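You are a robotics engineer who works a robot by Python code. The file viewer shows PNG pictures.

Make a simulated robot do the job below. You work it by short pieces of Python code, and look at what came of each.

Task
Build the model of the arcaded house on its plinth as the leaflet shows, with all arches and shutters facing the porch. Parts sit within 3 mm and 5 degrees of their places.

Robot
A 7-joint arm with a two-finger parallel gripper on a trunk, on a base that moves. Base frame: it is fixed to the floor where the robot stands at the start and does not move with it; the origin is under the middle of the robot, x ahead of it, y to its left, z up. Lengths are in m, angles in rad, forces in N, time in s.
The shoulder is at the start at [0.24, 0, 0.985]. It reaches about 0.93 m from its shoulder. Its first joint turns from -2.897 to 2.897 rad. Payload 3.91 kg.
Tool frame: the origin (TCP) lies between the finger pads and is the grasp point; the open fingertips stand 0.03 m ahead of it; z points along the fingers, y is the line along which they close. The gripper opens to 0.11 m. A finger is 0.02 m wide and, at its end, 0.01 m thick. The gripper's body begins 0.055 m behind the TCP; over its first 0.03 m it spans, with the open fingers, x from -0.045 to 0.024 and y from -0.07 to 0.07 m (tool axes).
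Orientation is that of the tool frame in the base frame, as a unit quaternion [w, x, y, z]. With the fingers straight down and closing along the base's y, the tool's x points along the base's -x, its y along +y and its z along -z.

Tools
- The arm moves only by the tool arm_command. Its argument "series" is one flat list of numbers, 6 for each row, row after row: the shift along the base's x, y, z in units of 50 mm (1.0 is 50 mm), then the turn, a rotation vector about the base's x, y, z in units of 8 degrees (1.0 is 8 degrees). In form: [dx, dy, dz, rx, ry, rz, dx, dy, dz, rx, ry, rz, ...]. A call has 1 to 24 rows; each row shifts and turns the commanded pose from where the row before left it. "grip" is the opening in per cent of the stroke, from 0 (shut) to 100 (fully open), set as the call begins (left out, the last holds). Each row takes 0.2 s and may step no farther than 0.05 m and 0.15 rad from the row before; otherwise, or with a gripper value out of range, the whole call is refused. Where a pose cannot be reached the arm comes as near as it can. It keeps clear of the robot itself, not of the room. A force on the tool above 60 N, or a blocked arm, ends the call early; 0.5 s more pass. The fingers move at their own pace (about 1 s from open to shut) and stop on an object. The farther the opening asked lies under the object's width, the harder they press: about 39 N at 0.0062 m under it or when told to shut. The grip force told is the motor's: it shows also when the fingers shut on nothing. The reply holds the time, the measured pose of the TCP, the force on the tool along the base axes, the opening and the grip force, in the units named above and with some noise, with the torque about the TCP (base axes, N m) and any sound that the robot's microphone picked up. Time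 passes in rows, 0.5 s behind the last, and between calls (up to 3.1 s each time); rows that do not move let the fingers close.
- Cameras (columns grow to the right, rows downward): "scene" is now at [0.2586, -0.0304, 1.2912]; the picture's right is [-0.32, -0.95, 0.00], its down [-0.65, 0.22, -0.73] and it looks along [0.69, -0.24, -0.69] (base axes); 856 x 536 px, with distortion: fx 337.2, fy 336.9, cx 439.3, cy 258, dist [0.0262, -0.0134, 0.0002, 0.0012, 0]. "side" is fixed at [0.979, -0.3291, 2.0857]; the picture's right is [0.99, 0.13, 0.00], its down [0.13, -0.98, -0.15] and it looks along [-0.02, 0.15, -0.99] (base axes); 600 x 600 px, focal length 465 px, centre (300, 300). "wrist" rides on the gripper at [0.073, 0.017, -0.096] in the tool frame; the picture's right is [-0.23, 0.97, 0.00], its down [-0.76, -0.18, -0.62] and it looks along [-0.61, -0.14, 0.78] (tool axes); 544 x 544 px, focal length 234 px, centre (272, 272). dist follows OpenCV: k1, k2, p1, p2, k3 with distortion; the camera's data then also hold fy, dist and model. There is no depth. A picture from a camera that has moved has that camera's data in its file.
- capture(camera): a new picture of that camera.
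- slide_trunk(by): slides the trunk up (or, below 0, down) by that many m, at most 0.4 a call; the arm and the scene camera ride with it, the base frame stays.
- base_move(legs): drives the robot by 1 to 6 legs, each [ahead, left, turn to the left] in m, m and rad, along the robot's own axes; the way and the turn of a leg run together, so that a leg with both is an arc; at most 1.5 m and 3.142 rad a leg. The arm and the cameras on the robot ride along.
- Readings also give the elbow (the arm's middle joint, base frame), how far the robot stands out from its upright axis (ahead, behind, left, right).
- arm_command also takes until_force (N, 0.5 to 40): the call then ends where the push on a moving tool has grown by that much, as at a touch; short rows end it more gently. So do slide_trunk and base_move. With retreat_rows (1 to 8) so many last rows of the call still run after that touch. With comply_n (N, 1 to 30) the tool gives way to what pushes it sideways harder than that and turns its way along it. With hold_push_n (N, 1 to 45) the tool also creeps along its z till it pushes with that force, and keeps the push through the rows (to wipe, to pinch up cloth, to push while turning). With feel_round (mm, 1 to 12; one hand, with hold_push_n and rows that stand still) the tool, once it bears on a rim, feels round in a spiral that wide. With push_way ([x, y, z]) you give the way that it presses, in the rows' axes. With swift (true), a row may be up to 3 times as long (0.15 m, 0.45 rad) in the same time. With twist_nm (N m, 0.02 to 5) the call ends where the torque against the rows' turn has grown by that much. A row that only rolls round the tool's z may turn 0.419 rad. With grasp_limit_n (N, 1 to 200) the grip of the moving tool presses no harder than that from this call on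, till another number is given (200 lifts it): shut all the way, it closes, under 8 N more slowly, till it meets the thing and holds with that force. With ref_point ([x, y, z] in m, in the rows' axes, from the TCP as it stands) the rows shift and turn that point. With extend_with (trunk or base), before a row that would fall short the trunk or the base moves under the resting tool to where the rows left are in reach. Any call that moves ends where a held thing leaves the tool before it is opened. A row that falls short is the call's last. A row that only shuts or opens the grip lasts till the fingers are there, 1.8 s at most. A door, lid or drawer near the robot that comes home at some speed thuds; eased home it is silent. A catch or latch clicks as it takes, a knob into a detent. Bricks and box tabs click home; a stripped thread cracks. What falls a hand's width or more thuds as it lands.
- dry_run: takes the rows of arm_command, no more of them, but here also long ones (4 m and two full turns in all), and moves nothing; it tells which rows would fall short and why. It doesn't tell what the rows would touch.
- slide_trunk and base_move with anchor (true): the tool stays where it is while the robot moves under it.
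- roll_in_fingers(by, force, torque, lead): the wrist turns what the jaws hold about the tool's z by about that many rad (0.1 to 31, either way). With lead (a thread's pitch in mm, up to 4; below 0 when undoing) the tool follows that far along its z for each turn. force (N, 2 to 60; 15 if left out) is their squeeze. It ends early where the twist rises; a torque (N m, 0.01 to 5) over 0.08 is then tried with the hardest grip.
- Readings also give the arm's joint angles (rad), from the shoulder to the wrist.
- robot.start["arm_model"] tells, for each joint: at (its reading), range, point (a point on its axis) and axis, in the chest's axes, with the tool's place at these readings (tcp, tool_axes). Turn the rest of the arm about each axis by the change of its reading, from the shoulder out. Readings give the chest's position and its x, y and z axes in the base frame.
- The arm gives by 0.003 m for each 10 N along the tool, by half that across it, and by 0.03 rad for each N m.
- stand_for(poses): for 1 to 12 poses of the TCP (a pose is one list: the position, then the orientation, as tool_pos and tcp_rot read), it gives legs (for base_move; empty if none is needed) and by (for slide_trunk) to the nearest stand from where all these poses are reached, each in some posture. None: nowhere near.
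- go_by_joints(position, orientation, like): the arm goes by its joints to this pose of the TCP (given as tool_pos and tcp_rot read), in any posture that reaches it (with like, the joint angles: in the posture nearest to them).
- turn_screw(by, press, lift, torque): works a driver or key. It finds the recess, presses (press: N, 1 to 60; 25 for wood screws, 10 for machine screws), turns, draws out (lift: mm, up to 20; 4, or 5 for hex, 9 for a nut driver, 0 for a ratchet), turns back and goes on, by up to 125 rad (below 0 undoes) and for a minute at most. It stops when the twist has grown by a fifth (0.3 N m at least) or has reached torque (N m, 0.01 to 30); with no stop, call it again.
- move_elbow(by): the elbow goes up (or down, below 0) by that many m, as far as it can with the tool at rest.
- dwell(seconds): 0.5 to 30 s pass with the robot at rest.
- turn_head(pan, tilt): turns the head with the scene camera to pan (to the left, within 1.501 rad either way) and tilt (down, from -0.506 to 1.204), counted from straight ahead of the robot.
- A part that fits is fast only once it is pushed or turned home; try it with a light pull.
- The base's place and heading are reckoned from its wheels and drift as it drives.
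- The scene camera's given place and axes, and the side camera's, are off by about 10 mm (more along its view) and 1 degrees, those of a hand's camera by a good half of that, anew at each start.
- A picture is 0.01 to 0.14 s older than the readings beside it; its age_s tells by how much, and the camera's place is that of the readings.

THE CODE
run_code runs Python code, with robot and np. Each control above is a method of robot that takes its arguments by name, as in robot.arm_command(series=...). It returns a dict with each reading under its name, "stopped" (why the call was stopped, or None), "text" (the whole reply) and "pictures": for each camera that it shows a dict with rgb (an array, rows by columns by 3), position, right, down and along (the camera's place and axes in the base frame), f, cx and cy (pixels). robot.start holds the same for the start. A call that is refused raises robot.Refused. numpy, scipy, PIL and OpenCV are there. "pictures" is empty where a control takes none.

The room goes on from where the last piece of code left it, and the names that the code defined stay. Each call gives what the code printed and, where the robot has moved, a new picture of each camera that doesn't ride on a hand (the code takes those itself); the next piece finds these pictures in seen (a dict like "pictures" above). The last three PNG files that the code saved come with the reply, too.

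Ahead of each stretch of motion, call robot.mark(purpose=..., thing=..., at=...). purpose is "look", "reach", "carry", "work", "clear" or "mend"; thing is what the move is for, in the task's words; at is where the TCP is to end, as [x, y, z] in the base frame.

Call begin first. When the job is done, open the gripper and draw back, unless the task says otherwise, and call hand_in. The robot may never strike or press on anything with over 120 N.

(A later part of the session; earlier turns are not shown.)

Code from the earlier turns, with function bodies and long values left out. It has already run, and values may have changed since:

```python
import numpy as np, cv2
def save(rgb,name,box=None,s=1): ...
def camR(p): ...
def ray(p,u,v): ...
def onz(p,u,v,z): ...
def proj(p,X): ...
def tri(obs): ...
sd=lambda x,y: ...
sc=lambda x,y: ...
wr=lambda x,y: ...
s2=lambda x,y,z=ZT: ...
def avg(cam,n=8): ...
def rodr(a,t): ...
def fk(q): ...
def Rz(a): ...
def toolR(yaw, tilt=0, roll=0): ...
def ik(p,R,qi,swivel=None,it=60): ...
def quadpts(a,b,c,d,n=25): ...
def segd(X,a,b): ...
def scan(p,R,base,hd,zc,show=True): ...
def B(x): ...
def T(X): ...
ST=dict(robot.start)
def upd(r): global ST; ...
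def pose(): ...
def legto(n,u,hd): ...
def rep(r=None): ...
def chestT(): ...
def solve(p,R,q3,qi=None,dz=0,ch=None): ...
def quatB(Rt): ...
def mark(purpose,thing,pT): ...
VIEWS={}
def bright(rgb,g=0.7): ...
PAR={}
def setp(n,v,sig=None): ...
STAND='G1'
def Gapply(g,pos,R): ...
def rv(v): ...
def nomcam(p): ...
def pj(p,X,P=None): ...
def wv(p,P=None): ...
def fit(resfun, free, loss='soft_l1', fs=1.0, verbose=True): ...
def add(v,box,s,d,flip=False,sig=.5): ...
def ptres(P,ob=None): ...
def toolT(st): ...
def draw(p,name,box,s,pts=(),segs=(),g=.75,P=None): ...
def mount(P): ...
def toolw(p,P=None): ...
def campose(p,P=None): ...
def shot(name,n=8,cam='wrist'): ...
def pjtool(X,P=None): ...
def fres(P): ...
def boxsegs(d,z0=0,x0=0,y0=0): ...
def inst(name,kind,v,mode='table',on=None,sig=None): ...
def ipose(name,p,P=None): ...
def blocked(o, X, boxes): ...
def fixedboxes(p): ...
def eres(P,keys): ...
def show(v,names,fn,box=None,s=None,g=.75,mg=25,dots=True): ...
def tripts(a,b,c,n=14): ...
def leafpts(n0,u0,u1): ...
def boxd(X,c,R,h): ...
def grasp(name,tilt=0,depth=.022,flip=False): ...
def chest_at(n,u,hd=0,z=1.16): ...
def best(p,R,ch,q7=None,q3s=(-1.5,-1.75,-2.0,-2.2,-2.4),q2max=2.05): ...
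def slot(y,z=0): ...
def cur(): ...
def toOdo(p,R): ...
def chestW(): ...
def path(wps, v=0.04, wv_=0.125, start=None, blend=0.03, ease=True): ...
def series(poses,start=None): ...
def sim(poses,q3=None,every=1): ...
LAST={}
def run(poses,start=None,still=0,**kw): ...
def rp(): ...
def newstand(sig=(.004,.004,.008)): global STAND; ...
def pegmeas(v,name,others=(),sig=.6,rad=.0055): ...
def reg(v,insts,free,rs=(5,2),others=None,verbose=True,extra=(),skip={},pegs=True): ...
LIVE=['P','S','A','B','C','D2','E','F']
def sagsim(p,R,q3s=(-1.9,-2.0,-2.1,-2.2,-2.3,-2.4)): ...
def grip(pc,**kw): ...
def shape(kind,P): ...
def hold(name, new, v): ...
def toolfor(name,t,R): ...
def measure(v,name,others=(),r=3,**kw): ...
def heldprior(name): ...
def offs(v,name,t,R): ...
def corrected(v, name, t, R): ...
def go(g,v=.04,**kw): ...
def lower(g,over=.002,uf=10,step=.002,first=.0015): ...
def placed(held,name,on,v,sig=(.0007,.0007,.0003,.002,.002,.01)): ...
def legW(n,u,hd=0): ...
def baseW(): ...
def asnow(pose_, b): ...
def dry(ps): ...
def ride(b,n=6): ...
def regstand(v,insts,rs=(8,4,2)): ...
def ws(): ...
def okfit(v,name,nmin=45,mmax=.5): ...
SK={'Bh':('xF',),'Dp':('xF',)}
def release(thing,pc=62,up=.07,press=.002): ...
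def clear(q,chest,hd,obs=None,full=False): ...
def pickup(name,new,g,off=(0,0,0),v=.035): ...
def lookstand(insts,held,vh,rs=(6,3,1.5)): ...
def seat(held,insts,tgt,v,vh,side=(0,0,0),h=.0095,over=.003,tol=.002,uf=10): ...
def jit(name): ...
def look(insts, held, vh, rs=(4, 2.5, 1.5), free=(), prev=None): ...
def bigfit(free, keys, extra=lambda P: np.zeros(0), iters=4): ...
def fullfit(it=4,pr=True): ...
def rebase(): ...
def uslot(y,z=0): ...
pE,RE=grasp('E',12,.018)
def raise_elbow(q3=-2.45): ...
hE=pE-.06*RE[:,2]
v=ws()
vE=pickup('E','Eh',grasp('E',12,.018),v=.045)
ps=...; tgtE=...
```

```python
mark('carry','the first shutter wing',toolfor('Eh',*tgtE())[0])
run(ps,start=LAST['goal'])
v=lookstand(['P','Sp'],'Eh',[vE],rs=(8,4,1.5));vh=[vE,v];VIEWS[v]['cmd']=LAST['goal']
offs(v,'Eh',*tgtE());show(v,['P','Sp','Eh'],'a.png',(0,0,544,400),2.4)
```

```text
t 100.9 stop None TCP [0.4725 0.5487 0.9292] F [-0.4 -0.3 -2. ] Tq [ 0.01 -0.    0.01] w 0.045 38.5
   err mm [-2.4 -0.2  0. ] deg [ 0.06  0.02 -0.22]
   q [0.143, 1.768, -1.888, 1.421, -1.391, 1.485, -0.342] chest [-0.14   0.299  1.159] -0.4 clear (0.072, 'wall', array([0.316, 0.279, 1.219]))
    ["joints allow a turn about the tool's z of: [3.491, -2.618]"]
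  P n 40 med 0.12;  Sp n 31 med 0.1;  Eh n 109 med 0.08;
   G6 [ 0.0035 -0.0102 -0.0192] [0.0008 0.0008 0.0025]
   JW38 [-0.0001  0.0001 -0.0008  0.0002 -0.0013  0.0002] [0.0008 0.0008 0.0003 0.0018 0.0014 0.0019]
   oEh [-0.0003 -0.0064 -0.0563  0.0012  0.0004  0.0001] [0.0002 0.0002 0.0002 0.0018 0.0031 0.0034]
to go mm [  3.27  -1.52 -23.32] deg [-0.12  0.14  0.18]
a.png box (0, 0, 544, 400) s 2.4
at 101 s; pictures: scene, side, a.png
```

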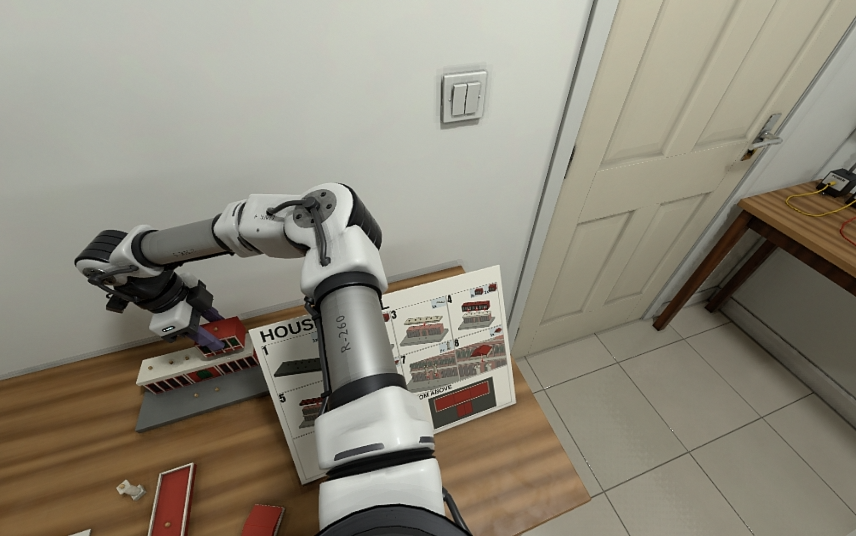

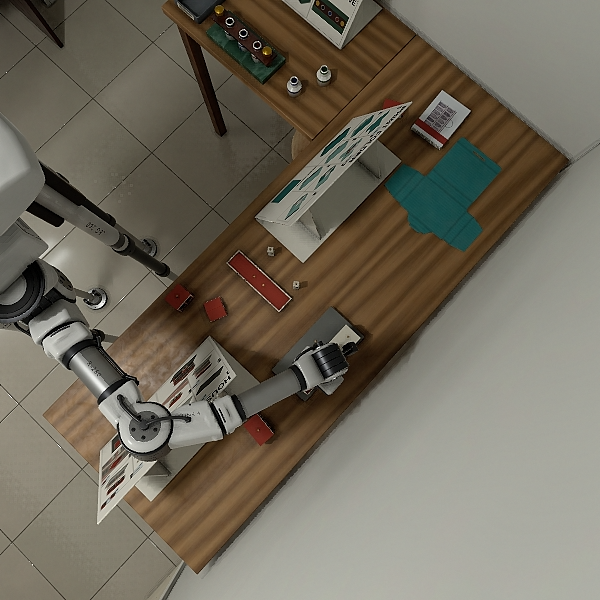

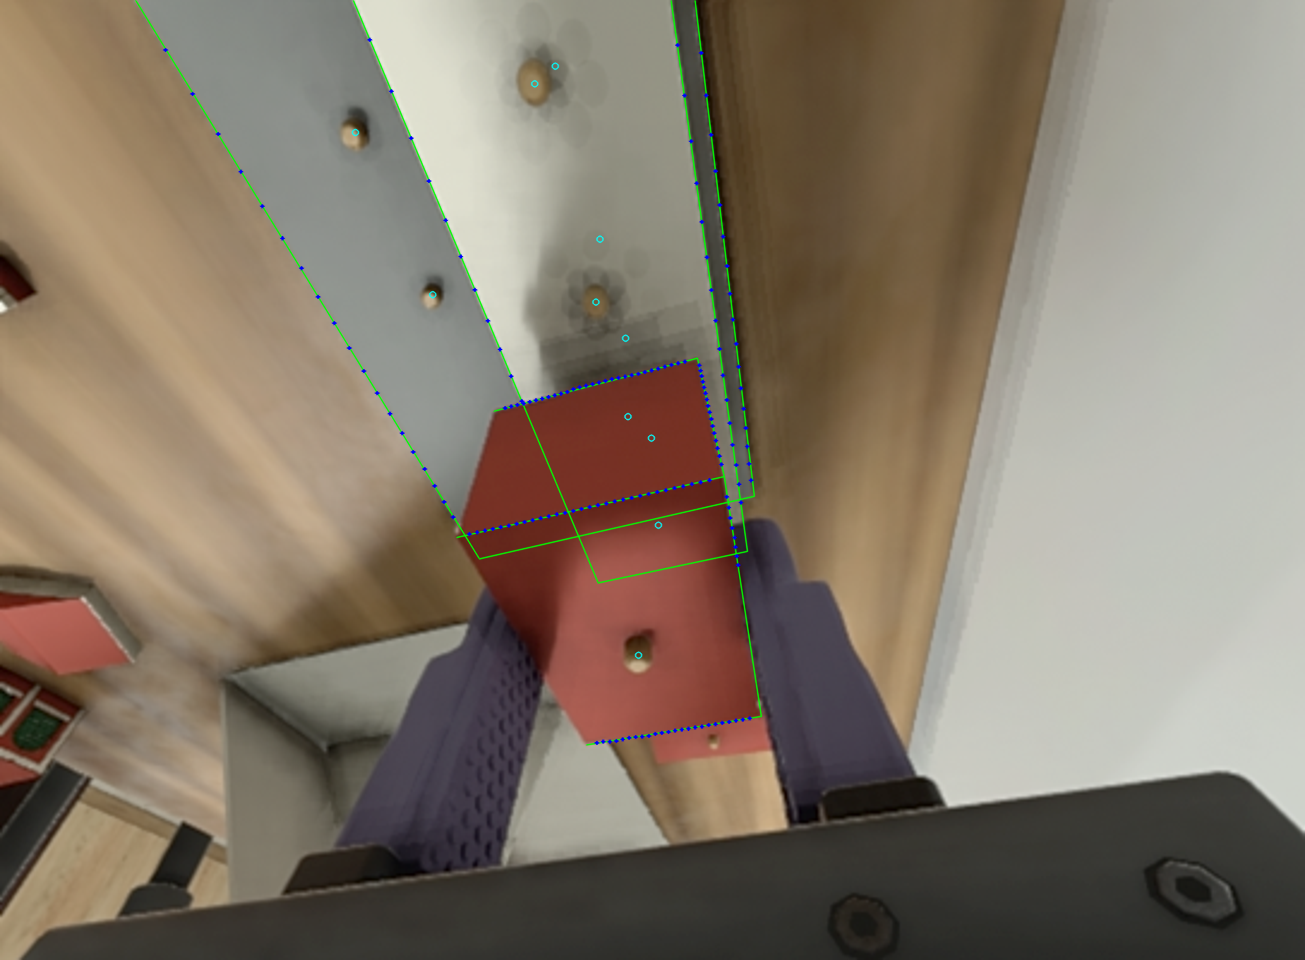

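```python
tgtE=lambda:uslot(-.0640)
v,d=seat('Eh',['P','Sp'],tgtE,v,vh)
```

```text
to go mm [  3.27  -1.82 -13.82] deg [-0.12  0.14  0.18]
t 102.0 stop None TCP [0.4761 0.5499 0.9148] F [ 0.3  0.3 -0.4] Tq [ 0.02  0.01 -0.03] w 0.045 39.0
   err mm [-1.4  1.2 -0.5] deg [ 0.18 -0.13 -0.4 ]
   q [0.138, 1.747, -1.904, 1.405, -1.407, 1.47, -0.351] chest [-0.141  0.3    1.159] -0.3 clear (0.069, 'wall', array([0.317, 0.282, 1.211]))
    ["joints allow a turn about the tool's z of: [3.491, -2.618]"]
  P n 42 med 0.1;  Sp n 25 med 0.13;  Eh n 109 med 0.15;
   JW39 [-0.0007 -0.0008 -0.0001 -0.0005 -0.0005  0.0006] [0.0002 0.0002 0.0003 0.0017 0.0013 0.0013]
   oEh [-0.0003 -0.0063 -0.0561  0.0016 -0.001   0.0004] [0.0002 0.0001 0.0001 0.0014 0.0027 0.0029]
to go mm [-0.53 -0.78 -9.8 ] deg [-0.1   0.18  0.14]
to go mm [-0.53 -0.78 -9.8 ] deg [-0.1   0.18  0.14]
t 103.6 stop None TCP [0.4764 0.5478 0.905 ] F [ 0.9 -1.7  7.1] Tq [ 0.02 -0.22  0.  ] w 0.045 38.7
   err mm [-0.7 -0.2  2.5] deg [ 0.09  0.06 -0.47]
   q [0.129, 1.731, -1.915, 1.389, -1.412, 1.466, -0.356] chest [-0.141  0.3    1.16 ] -0.3 clear (0.068, 'wall', array([0.317, 0.285, 1.205]))
    ["joints allow a turn about the tool's z of: [3.491, -2.618]"]
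  P n 42 med 0.18;  Sp n 25 med 0.43;  Eh n 109 med 0.11;
   JW40 [-0.0006  0.0008  0.0003  0.0003 -0.0015  0.    ] [0.0001 0.0002 0.0002 0.0017 0.0013 0.0014]
   oEh [-0.0003 -0.0061 -0.0559  0.0013 -0.0011 -0.0005] [0.0002 0.0002 0.0002 0.0023 0.0038 0.0038]
to go mm [-0.64 -0.34 -0.67] deg [ 0.06 -0.13  0.16]
a.png box (0, 0, 544, 400) s 2.4
at 104 s; pictures: scene, side, a.png
```

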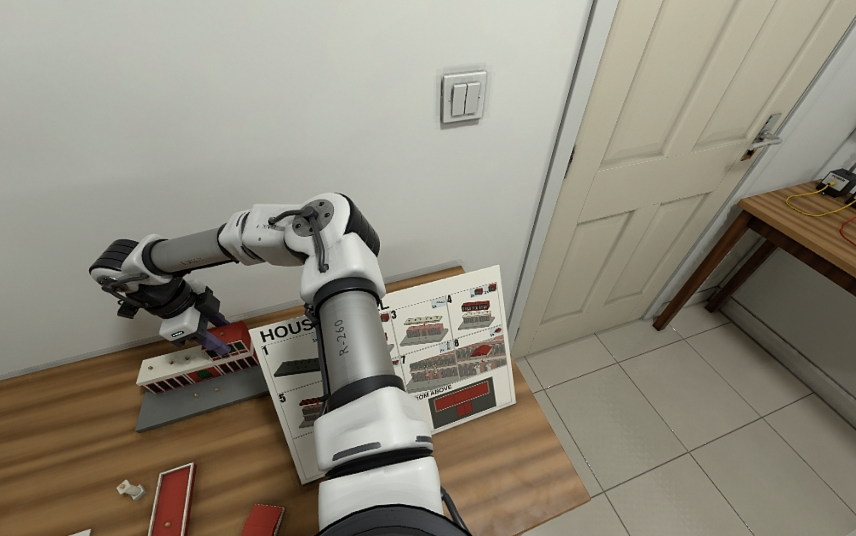

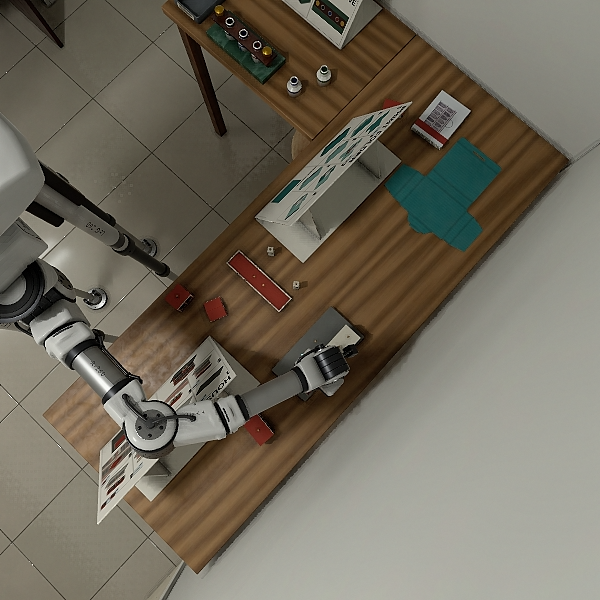

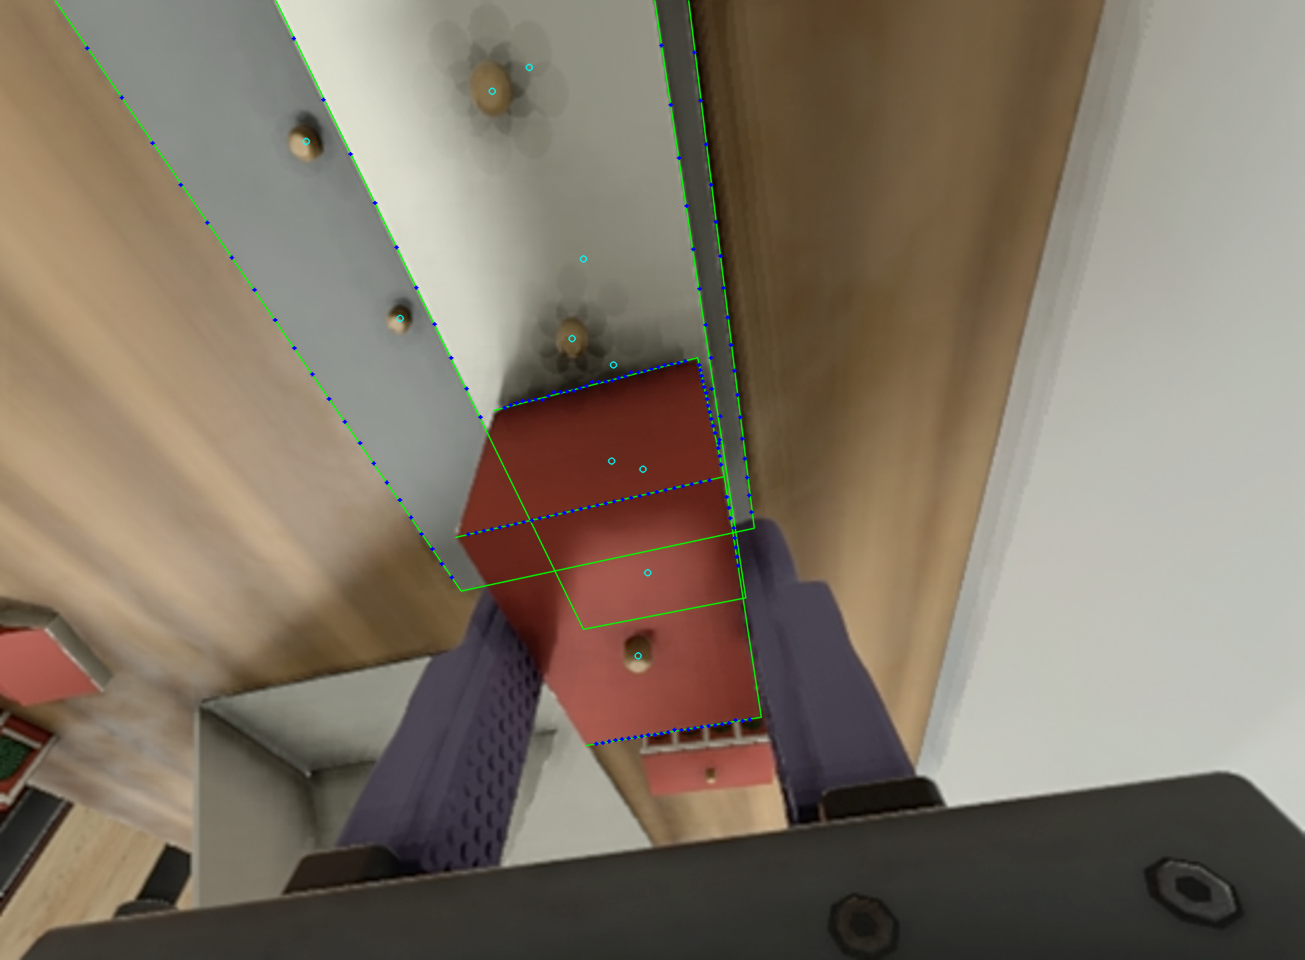

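```python
release('the first shutter wing',up=0,press=0,pc=62)
hS=PAR['d_slab'][2]
placed('Eh','Ep','Sp',[0,-.0638,hS,0,0,0])
pC,RC=grasp('C',7,.018);hC=pC-.058*RC[:,2]
p0,R0_=LAST['goal']
ps=path([(p0+[0,0,.045],R0_),(np.array([.467,.47,.95]),toolR(np.radians(55),np.radians(8))),(np.array([.465,.38,.92]),toolR(np.radians(6),np.radians(5))),(hC,RC)],v=.045,wv_=.145,start=LAST['goal'])
sim(ps,q3=-1.85,every=2);txt=dry(ps);print(txt)
mark('reach','the second shutter wing',pC)
if txt.startswith('every'):
    run(ps,start=LAST['goal']);raise_elbow(-2.42)
    v=ws();reg(v,['C'],['oC','J'+v],others=LIVE,rs=(5,2),skip=SK);show(v,['C'],'a.png',(0,0,544,400),2.4)
    sagsim(*grasp('C',7,.018),q3s=(-2.2,-2.3))
```

```text
t 104.5 stop None TCP [0.4761 0.55   0.9054] F [ 0.9  0.  -0.4] Tq [ 0.01 -0.02  0.01] w 0.0681 0.0
   err mm [-1.   2.  -0.1] deg [ 0.13 -0.3  -0.02]
   q [0.133, 1.733, -1.915, 1.4, -1.415, 1.463, -0.356] chest [-0.141  0.3    1.159] -0.3 clear (0.07, 'wall', array([0.317, 0.283, 1.206]))
    ["joints allow a turn about the tool's z of: [3.491, -2.618]"]
0 [0.477 0.548 0.919] [ 0.15  1.71 -1.85  1.4  -1.45  1.52 -0.36]  (0.067, 'wall', array([0.318, 0.277, 1.201]))
2 [0.475 0.528 0.95 ] [ 0.21  1.79 -1.85  1.45 -1.36  1.52 -0.24]  (0.065, 'wall', array([0.311, 0.257, 1.229]))
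4 [0.47  0.493 0.95 ] [ 0.32  1.81 -1.85  1.52 -1.31  1.47 -0.01]  (0.066, 'body', array([0.304, 0.22 , 1.236]))
6 [0.467 0.46  0.947] [ 0.41  1.82 -1.85  1.58 -1.29  1.43  0.22]  (0.055, 'body', array([0.294, 0.187, 1.239]))
8 [0.466 0.432 0.937] [ 0.5   1.81 -1.85  1.62 -1.29  1.39  0.45]  (0.044, 'wall', array([0.284, 0.16 , 1.234]))
10 [0.466 0.403 0.928] [ 0.58  1.79 -1.85  1.66 -1.31  1.36  0.68]  (0.036, 'wall', array([0.273, 0.133, 1.228]))
12 [0.469 0.372 0.912] [ 0.65  1.75 -1.85  1.67 -1.33  1.34  0.89]  (0.031, 'wall', array([0.262, 0.109, 1.214]))
14 [0.478 0.35  0.893] [ 0.68  1.69 -1.85  1.61 -1.35  1.36  0.98]  (0.023, 'wall', array([0.258, 0.099, 1.193]))
every row is in reach
t 107.9 stop None TCP [0.4772 0.3508 0.8912] F [0.8 0.2 0.5] Tq [0.   0.   0.01] w 0.0681 0.0
   err mm [-0.7  0.6 -1.6] deg [ 0.12 -0.23 -0.33]
   q [0.639, 1.796, -1.97, 1.616, -1.236, 1.236, 0.958] chest [-0.141  0.3    1.16 ] -0.3 clear (0.024, 'wall', array([0.261, 0.113, 1.227]))
    ["joints allow a turn about the tool's z of: [2.269, -4.014]"]
elbow by 0.09430000000000005 [ 0.41  2.1  -2.42  1.62 -0.77  0.92  0.73]
t 109.3 stop None TCP [0.4771 0.3517 0.8912] F [0.2 0.1 0.1] Tq [-0.01  0.   -0.01] w 0.0681 0.0
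   err mm [-0.8  1.6 -1.6] deg [ 0.27 -0.31 -0.13]
   q [0.387, 2.115, -2.449, 1.62, -0.733, 0.906, 0.712] chest [-0.141  0.3    1.16 ] -0.3 clear (0.025, 'wall', array([0.265, 0.197, 1.323]))
  C n 105 med 0.12;
   oC [0.4679 0.3518 4.6064] [0.0008 0.0008 0.0045]
   JW41 [ 0.      0.     -0.0005  0.     -0.0005 -0.    ] [0.0008 0.0008 0.0005 0.002  0.0019 0.002 ]
a.png box (0, 0, 544, 400) s 2.4
-2.2 True [ 0.54  1.84 -2.2   1.6  -1.14  1.03  0.91] {'up': 0.147, 'el': 0.065, 'fore': 0.057, 'wrist': 0.054, 'neck': 0.104, 'body': 0.088, 'cam': 0.175, 'fing': 0.075, 'wall': 0.029}
-2.3 True [ 0.48  1.91 -2.3   1.6  -1.03  0.96  0.86] {'up': 0.165, 'el': 0.08, 'fore': 0.063, 'wrist': 0.056, 'neck': 0.104, 'body': 0.088, 'cam': 0.175, 'fing': 0.075, 'wall': 0.029}
at 109 s; pictures: scene, side, a.png
```

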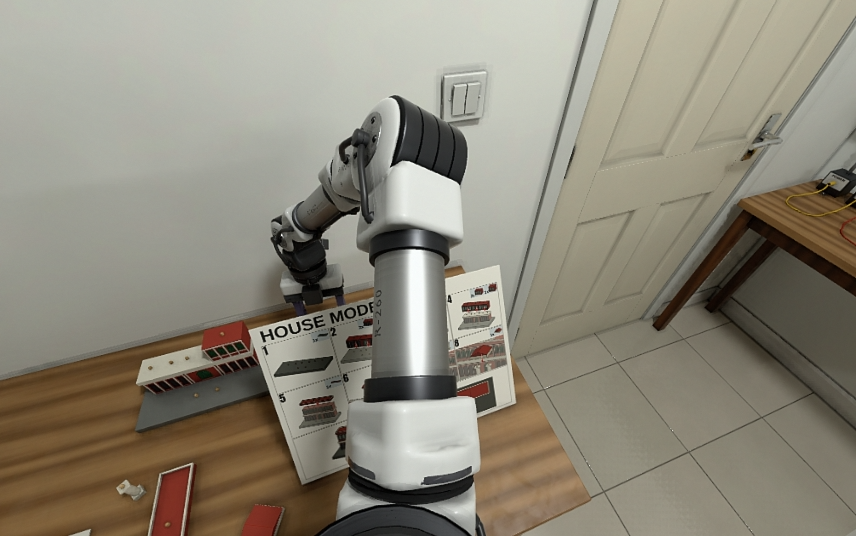

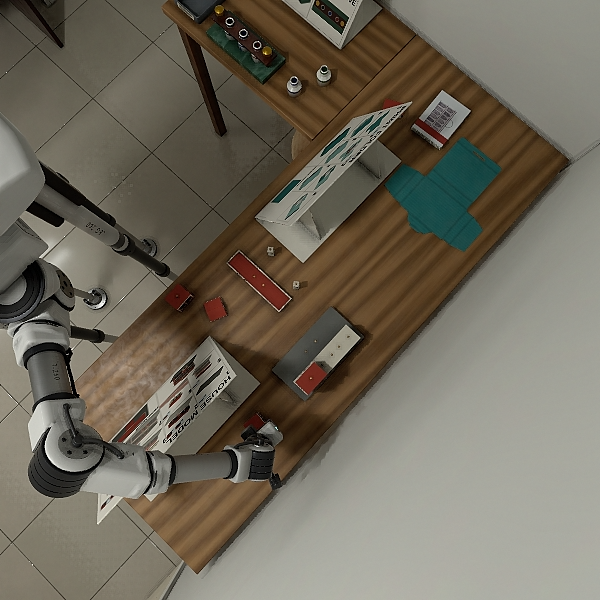

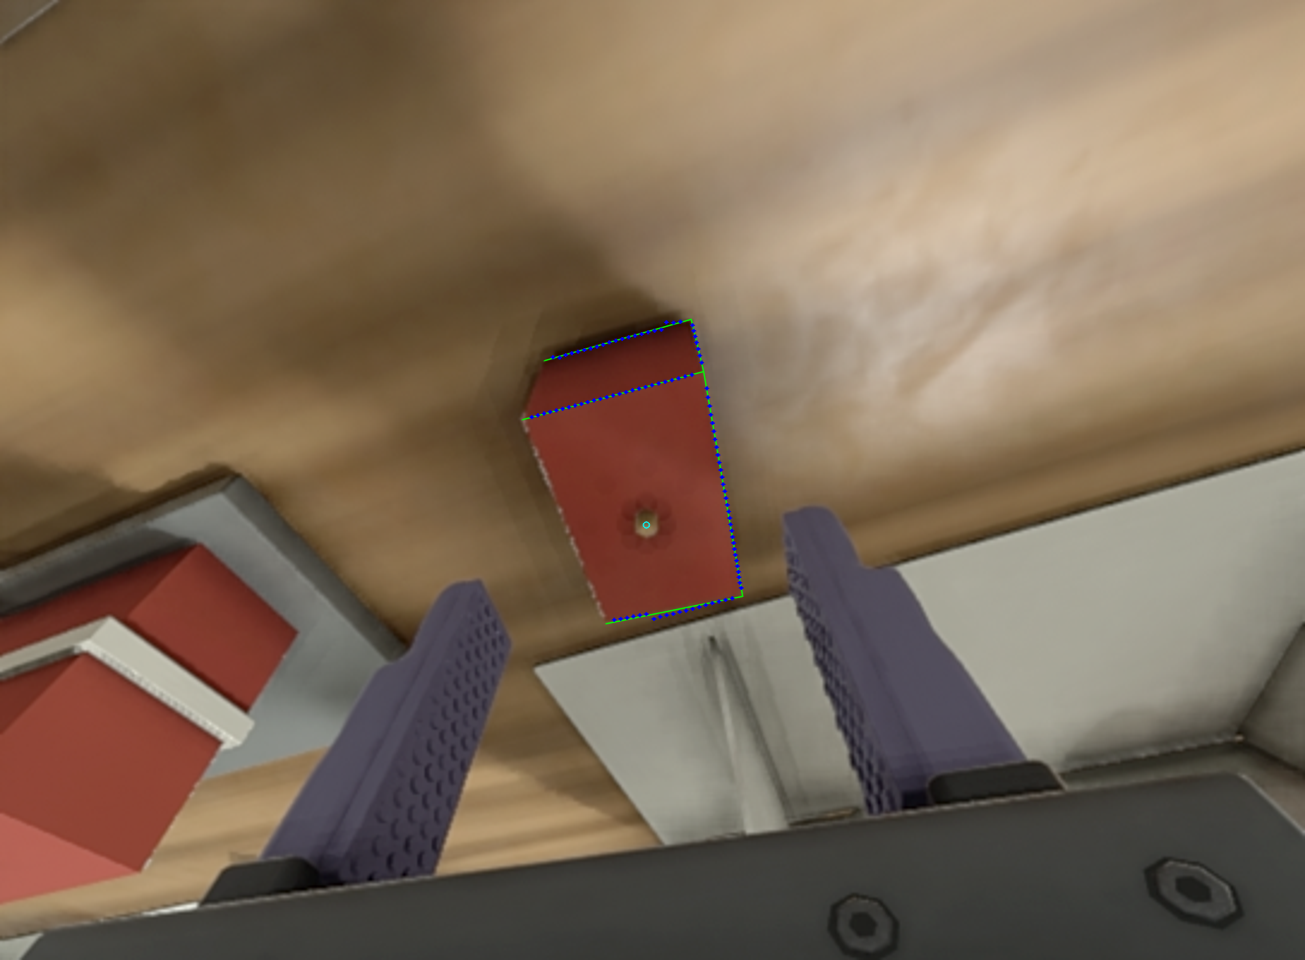

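```python
vC=pickup('C','Ch',grasp('C',7,.018),v=.045)
if vC:
    show(vC,['Ch'],'a.png',mg=40)
    tgtC=lambda:uslot(.0641)
    t,R=tgtC();pH,RH=toolfor('Ch',t+[0,0,.024],R);p0,R0_=LAST['goal']
    ps=path([(p0+[-.002,0,.06],R0_),(np.array([.468,.39,.955]),toolR(np.radians(20),np.radians(5))),(np.array([.472,.47,.98]),toolR(np.radians(55),np.radians(6))),(np.array([.474,.62,.98]),RH),(pH+[0,0,.03],RH),(pH,RH)],v=.045,wv_=.145,start=LAST['goal'])
    sim(ps,q3=-1.8,every=2);print(len(ps),dry(ps))
```

```text
t 110.4 stop None TCP [0.4732 0.3522 0.8369] F [ 0.5 -0.2  0.2] Tq [-0.02 -0.01  0.01] w 0.0681 0.1
   err mm [1.7 0.7 1.7] deg [-0.26  0.02 -0.19]
   q [0.459, 1.937, -2.332, 1.597, -0.988, 0.941, 0.843] chest [-0.14   0.299  1.156] -0.3 clear (0.027, 'wall', array([0.28 , 0.167, 1.263]))
    ["joints allow a turn about the tool's z of: [2.269, -3.84]"]
t 111.9 stop None TCP [0.4731 0.3521 0.8368] F [ 0.5  0.6 -1.8] Tq [ 0.02  0.01 -0.03] w 0.045 39.0
   err mm [1.6 0.6 1.6] deg [-0.26  0.02 -0.19]
   q [0.457, 1.937, -2.332, 1.597, -0.988, 0.942, 0.843] chest [-0.14   0.299  1.156] -0.3 clear (0.027, 'wall', array([0.28 , 0.168, 1.263]))
    ['mean force: [-0.06, -0.08, 0.1]', "joints allow a turn about the tool's z of: [2.269, -3.84]"]
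pad prior [ 0.     -0.0046 -0.0032]
  Ch n 104 med 0.08;
   oCh [-0.     -0.0055 -0.0591  0.0005 -0.0013 -0.0019] [0.0002 0.0002 0.0002 0.0027 0.0043 0.004 ]
a.png box (153, 113, 357, 351) s 5
0 [0.471 0.351 0.849] [ 0.7   1.53 -1.8   1.62 -1.51  1.41  1.01]  (-0.003, 'el', array([0.256, 0.091, 1.135]))
2 [0.469 0.361 0.91 ] [ 0.68  1.7  -1.8   1.66 -1.37  1.4   0.92]  (0.03, 'wall', array([0.258, 0.097, 1.195]))
4 [0.468 0.385 0.946] [ 0.63  1.8  -1.8   1.68 -1.3   1.4   0.69]  (0.033, 'wall', array([0.264, 0.117, 1.231]))
6 [0.469 0.418 0.964] [ 0.55  1.84 -1.8   1.65 -1.27  1.41  0.46]  (0.04, 'wall', array([0.275, 0.144, 1.245]))
8 [0.471 0.455 0.975] [ 0.45  1.86 -1.8   1.6  -1.26  1.44  0.23]  (0.05, 'body', array([0.287, 0.176, 1.251]))
10 [0.473 0.51  0.98 ] [ 0.31  1.85 -1.8   1.52 -1.28  1.48  0.02]  (0.065, 'wall', array([0.302, 0.223, 1.247]))
12 [0.473 0.58  0.98 ] [ 0.13  1.81 -1.8   1.38 -1.31  1.51 -0.21]  (0.067, 'wall', array([0.313, 0.285, 1.235]))
14 [0.475 0.654 0.968] [-0.07  1.75 -1.8   1.17 -1.36  1.55 -0.36]  (0.07, 'wall', array([0.313, 0.358, 1.212]))
16 [0.476 0.676 0.932] [-0.14  1.67 -1.8   1.08 -1.42  1.53 -0.36]  (0.068, 'el', array([0.311, 0.382, 1.184]))
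17 every row is in reach
at 112 s; pictures: scene, side, a.png
```

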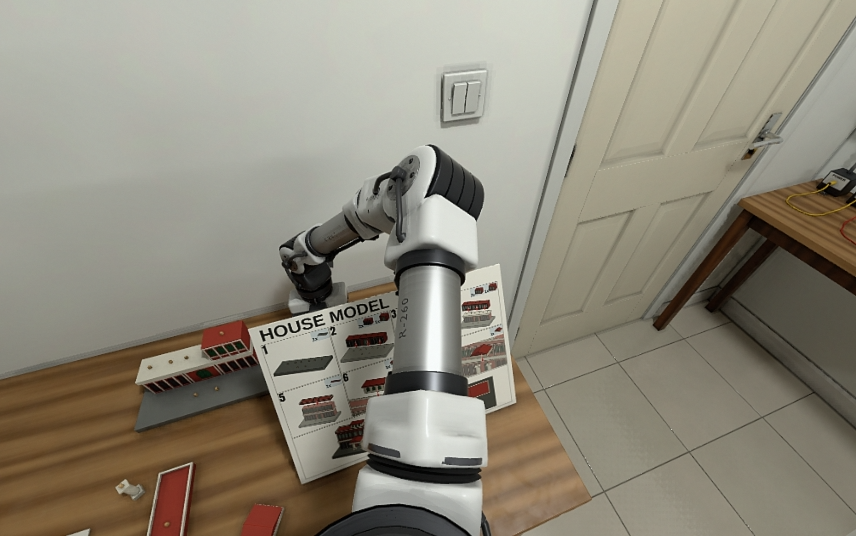

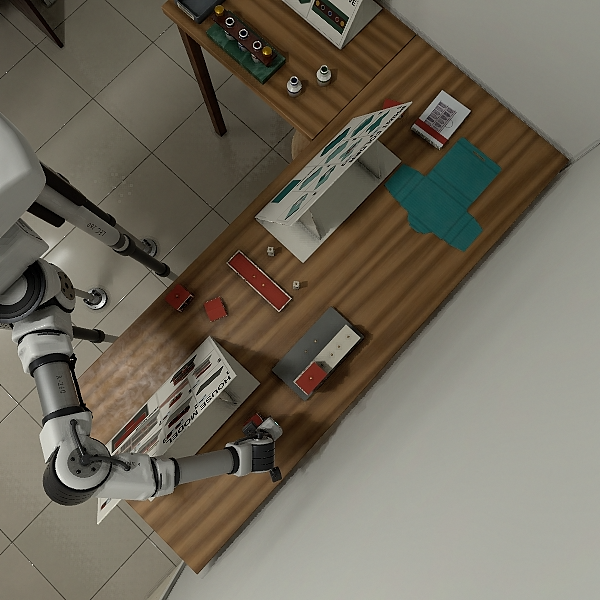

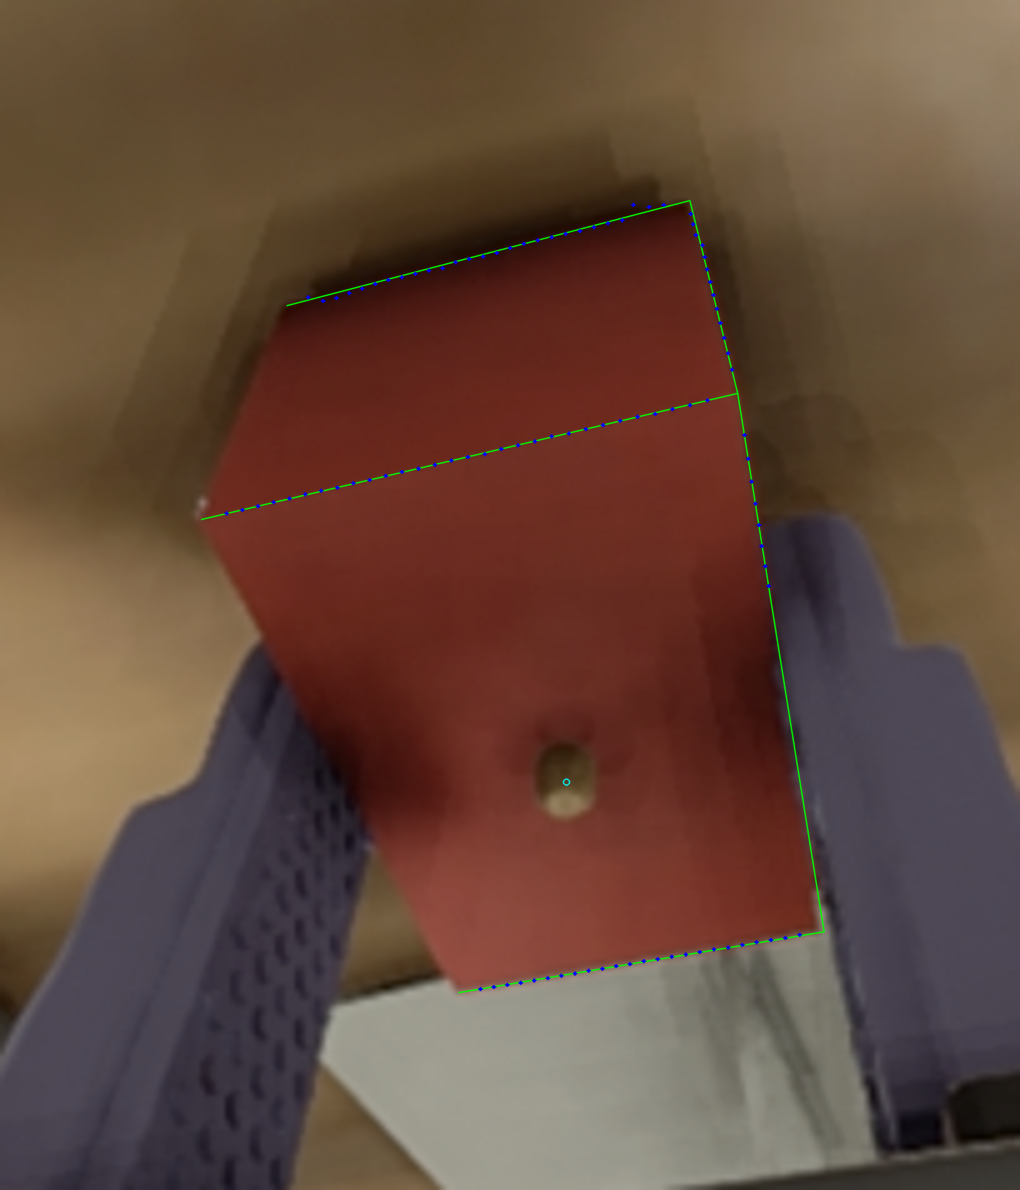

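```python
mark('carry','the second shutter wing',toolfor('Ch',*tgtC())[0])
run(ps,start=LAST['goal'])
v=lookstand(['P','Sp'],'Ch',[vC],rs=(6,3,1.5));vh=[vC,v];VIEWS[v]['cmd']=LAST['goal']
offs(v,'Ch',*tgtC());show(v,['P','Sp','Ch'],'a.png',(0,0,544,400),2.4)
```

```text
t 115.8 stop None TCP [0.4771 0.6742 0.9331] F [-0.1  0.2 -0.1] Tq [-0.01 -0.02 -0.02] w 0.045 39.5
   err mm [ 1.2 -1.5  1.3] deg [-0.36 -0.12 -0.4 ]
   q [-0.157, 1.705, -1.869, 1.075, -1.358, 1.492, -0.37] chest [-0.14   0.3    1.158] -0.3 clear (0.069, 'wall', array([0.309, 0.387, 1.196]))
    ["joints allow a turn about the tool's z of: [3.491, -2.618]"]
  P n 63 med 0.07;  Sp n 61 med 0.47;  Ch n 104 med 0.09;
   G6 [ 0.0021 -0.0095 -0.0201] [0.0008 0.0008 0.0029]
   JW43 [-0.0001  0.      0.0002 -0.0012 -0.0001 -0.0001] [0.0008 0.0008 0.0004 0.0018 0.0017 0.0019]
   oCh [-0.0002 -0.0054 -0.0589  0.0008 -0.0008 -0.0017] [0.0002 0.0002 0.0002 0.0019 0.0035 0.0034]
to go mm [  0.4    1.06 -25.67] deg [0.41 0.09 0.45]
a.png box (0, 0, 544, 400) s 2.4
at 116 s; pictures: scene, side, a.png
```

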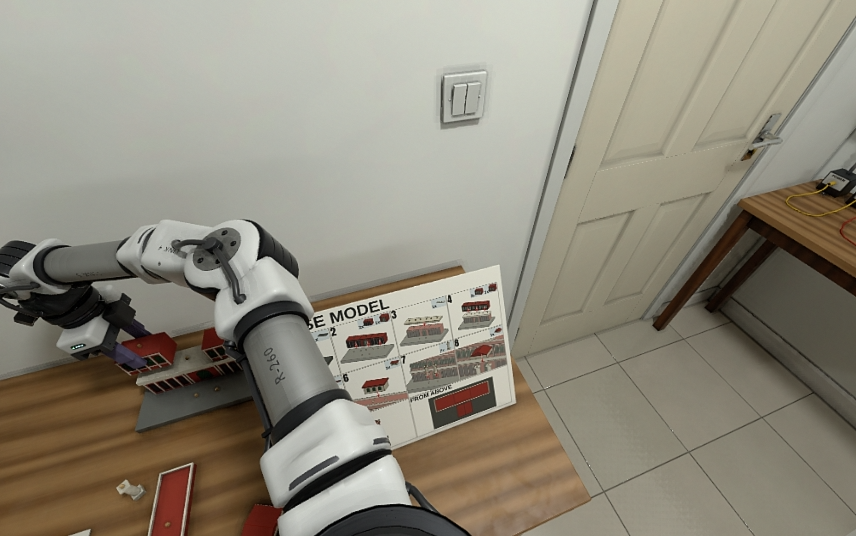

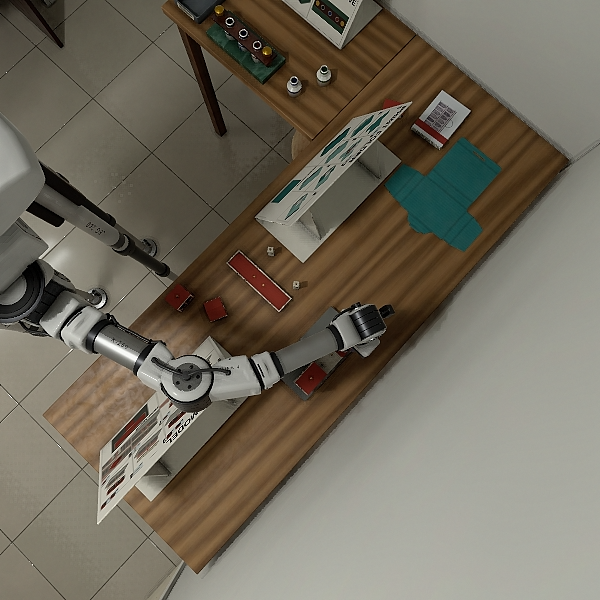

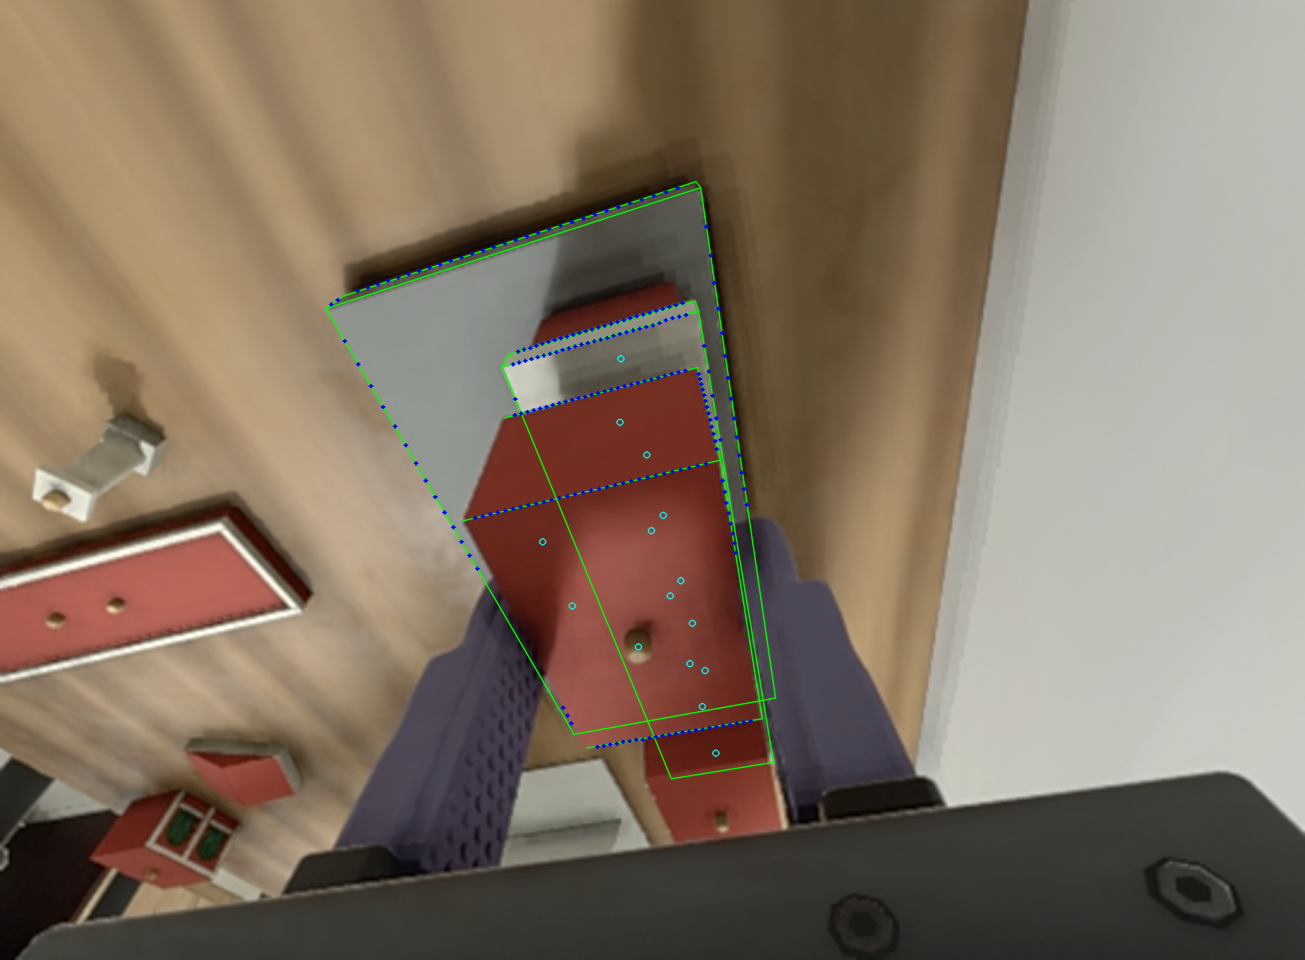

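```python
reg(v,['P','Sp','Ch'],['J'+v,('oSp',[0,1,5])],others=LIVE,rs=(1.5,),skip=SK)
v,d=seat('Ch',['P','Sp'],tgtC,v,vh)
```

```text
P n 63 med 0.06;  Sp n 61 med 0.46;  Ch n 104 med 0.09;
   JW43 [-0.     -0.      0.0001 -0.0007  0.0001  0.0004] [0.0003 0.0003 0.0004 0.0018 0.0018 0.0017]
   oSp [ 0.0274  0.0006  0.0608 -0.0002  0.     -0.0008] [0.0003 0.0003 0.0034]
to go mm [  0.47   1.08 -16.15] deg [0.38 0.08 0.55]
t 116.9 stop None TCP [0.476  0.6755 0.9171] F [ 0.3  0.7 -0.4] Tq [ 0.   -0.02 -0.01] w 0.045 38.5
   err mm [ 0.9 -1.5  1.4] deg [-0.02 -0.29 -0.38]
   q [-0.154, 1.682, -1.878, 1.079, -1.374, 1.463, -0.374] chest [-0.142  0.301  1.158] -0.4 clear (0.069, 'el', array([0.308, 0.386, 1.188]))
    ["joints allow a turn about the tool's z of: [3.491, -2.618]"]
  P n 72 med 0.1;  Sp n 63 med 0.38;  Ch n 104 med 0.15;
   JW44 [ 0.0001 -0.001  -0.0002 -0.002  -0.0004  0.0002] [0.0002 0.0001 0.0003 0.0013 0.0017 0.0015]
   oCh [-0.0002 -0.0052 -0.0588  0.002  -0.0006 -0.0017] [0.0002 0.0001 0.0001 0.0016 0.0031 0.003 ]
to go mm [-0.05  0.52 -9.42] deg [-0.33  0.19 -0.01]
to go mm [-0.05  0.52 -9.42] deg [-0.33  0.19 -0.01]
t 118.5 stop None TCP [0.4747 0.6762 0.9074] F [ 0.6 -0.8  3.9] Tq [ 0.1  -0.04 -0.02] w 0.045 38.6
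   err mm [-0.5 -1.7  4.2] deg [-0.   -0.31 -0.33]
   q [-0.164, 1.667, -1.887, 1.065, -1.381, 1.459, -0.377] chest [-0.142  0.301  1.158] -0.4 clear (0.063, 'el', array([0.307, 0.39 , 1.182]))
    ["joints allow a turn about the tool's z of: [3.491, -2.618]"]
  P n 87 med 0.18;  Sp n 68 med 0.44;  Ch n 104 med 0.06;
   JW45 [ 0.0011 -0.0009  0.0004 -0.0028 -0.0005  0.0003] [0.0002 0.0001 0.0003 0.0011 0.0017 0.0014]
   oCh [-0.0002 -0.0051 -0.0586  0.0015 -0.0027 -0.0025] [0.0002 0.0002 0.0002 0.0024 0.0042 0.0038]
to go mm [ 0.32  0.09 -0.5 ] deg [ 0.05  0.15 -0.01]
a.png box (0, 0, 544, 400) s 2.4
at 119 s; pictures: scene, side, a.png
```

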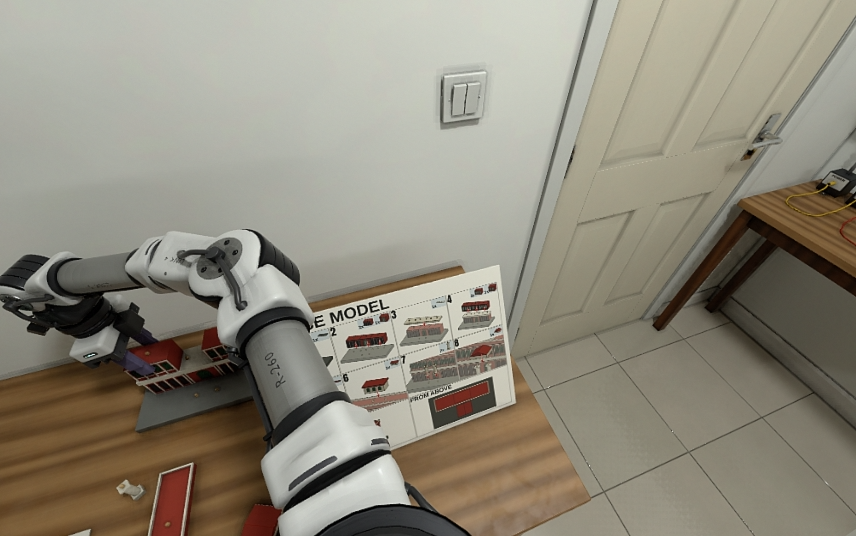

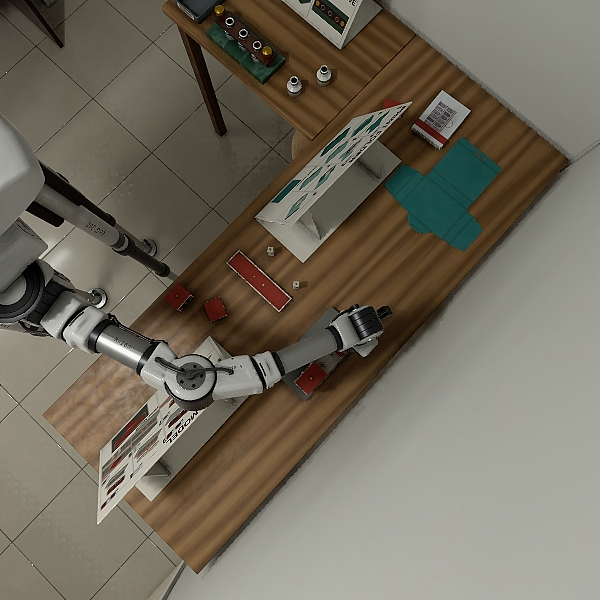

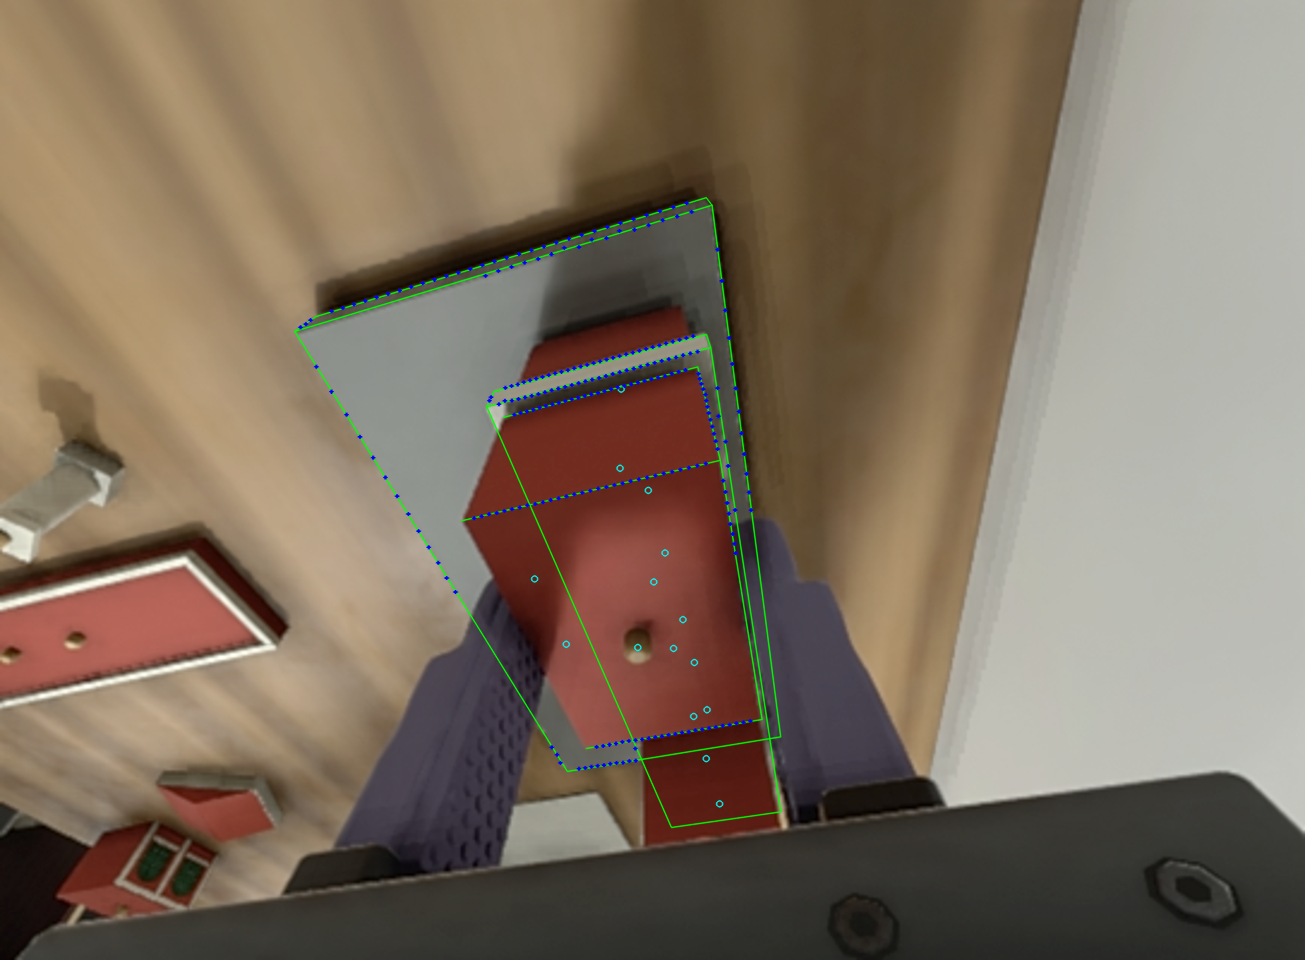

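```python
release('the second shutter wing',up=.075,press=0,pc=62)
PAR['d_slab'][2]=.0098;hS=.0098
placed('Ch','Cp','Sp',[0,.064,hS,0,0,0])
v=ws();reg(v,['P','Sp','Cp','Ep'],['J'+v,'oCp','oEp',('oSp',[0,1,5])],others=LIVE,rs=(3,1.5),skip=SK);show(v,['P','Sp','Cp','Ep'],'a.png',(0,0,544,400),2.4)
pA,RA=grasp('A',0,flip=True)
for b in[(-.42,.68,0),(-.42,.68,-8),(-.41,.70,-12)]:
    b=(b[0],b[1],np.radians(b[2]));g2=asnow((pA,RA),b);m2=asnow((np.array([.3,.6,.99]),RA),b)
    ps=path([m2,(g2[0]+[0,0,.08],g2[1]),g2],v=.045,start=LAST['goal'])
    print(np.round(b,2),dry(ps),best(pA,RA,chest_at(*b),q3s=(-1.9,)))
```

```text
t 119.4 stop None TCP [0.4751 0.6781 0.9103] F [0.8 0.1 0.9] Tq [-0.03  0.02  0.01] w 0.068 0.0
   err mm [-0.1  0.2  2.4] deg [ 0.06  0.04 -0.35]
   q [-0.166, 1.667, -1.881, 1.056, -1.372, 1.464, -0.386] chest [-0.142  0.301  1.158] -0.4 clear (0.063, 'el', array([0.308, 0.391, 1.182]))
    ["joints allow a turn about the tool's z of: [3.491, -2.618]"]
t 120.5 stop None TCP [0.4737 0.6758 0.984 ] F [-0.4 -0.9 -0.3] Tq [-0.01  0.01 -0.03] w 0.068 0.1
   err mm [-1.5 -2.1  1.1] deg [ 0.   -0.06 -0.35]
   q [-0.148, 1.768, -1.822, 1.073, -1.318, 1.562, -0.389] chest [-0.142  0.301  1.158] -0.4 clear (0.071, 'wall', array([0.304, 0.384, 1.22 ]))
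    ["joints allow a turn about the tool's z of: [3.491, -2.618]"]
  P n 103 med 0.08;  Sp n 42 med 0.13;  Cp n 95 med 0.11;  Ep n 51 med 0.1;
   JW46 [ 0.0005 -0.0005  0.0005 -0.0004 -0.0013  0.0016] [0.0004 0.0004 0.0003 0.0015 0.0017 0.0014]
   oCp [ 0.001   0.0638  0.0097 -0.0002  0.0003  0.0013] [0.0003 0.0003 0.0003 0.0018 0.002  0.0048]
   oEp [ 0.0004 -0.0638  0.0094  0.0002  0.0002 -0.0023] [0.0003 0.0005 0.0003 0.0019 0.002  0.0065]
   oSp [ 0.0274  0.0006  0.0608 -0.0002  0.     -0.0037] [0.0002 0.0004 0.0032]
a.png box (0, 0, 544, 400) s 2.4
[-0.42  0.68  0.  ] every row is in reach (0.071, -1.9, 'fing', array([ 1.93,  1.42, -1.9 ,  2.32, -1.91,  1.44, -1.17]))
[-0.42  0.68 -0.14] every row is in reach (0.071, -1.9, 'fing', array([ 1.76,  1.36, -1.9 ,  2.38, -1.95,  1.51, -1.08]))
[-0.41  0.7  -0.21] every row is in reach (0.071, -1.9, 'fing', array([ 1.72,  1.35, -1.9 ,  2.39, -1.96,  1.52, -1.1 ]))
at 121 s; pictures: scene, side, a.png
```

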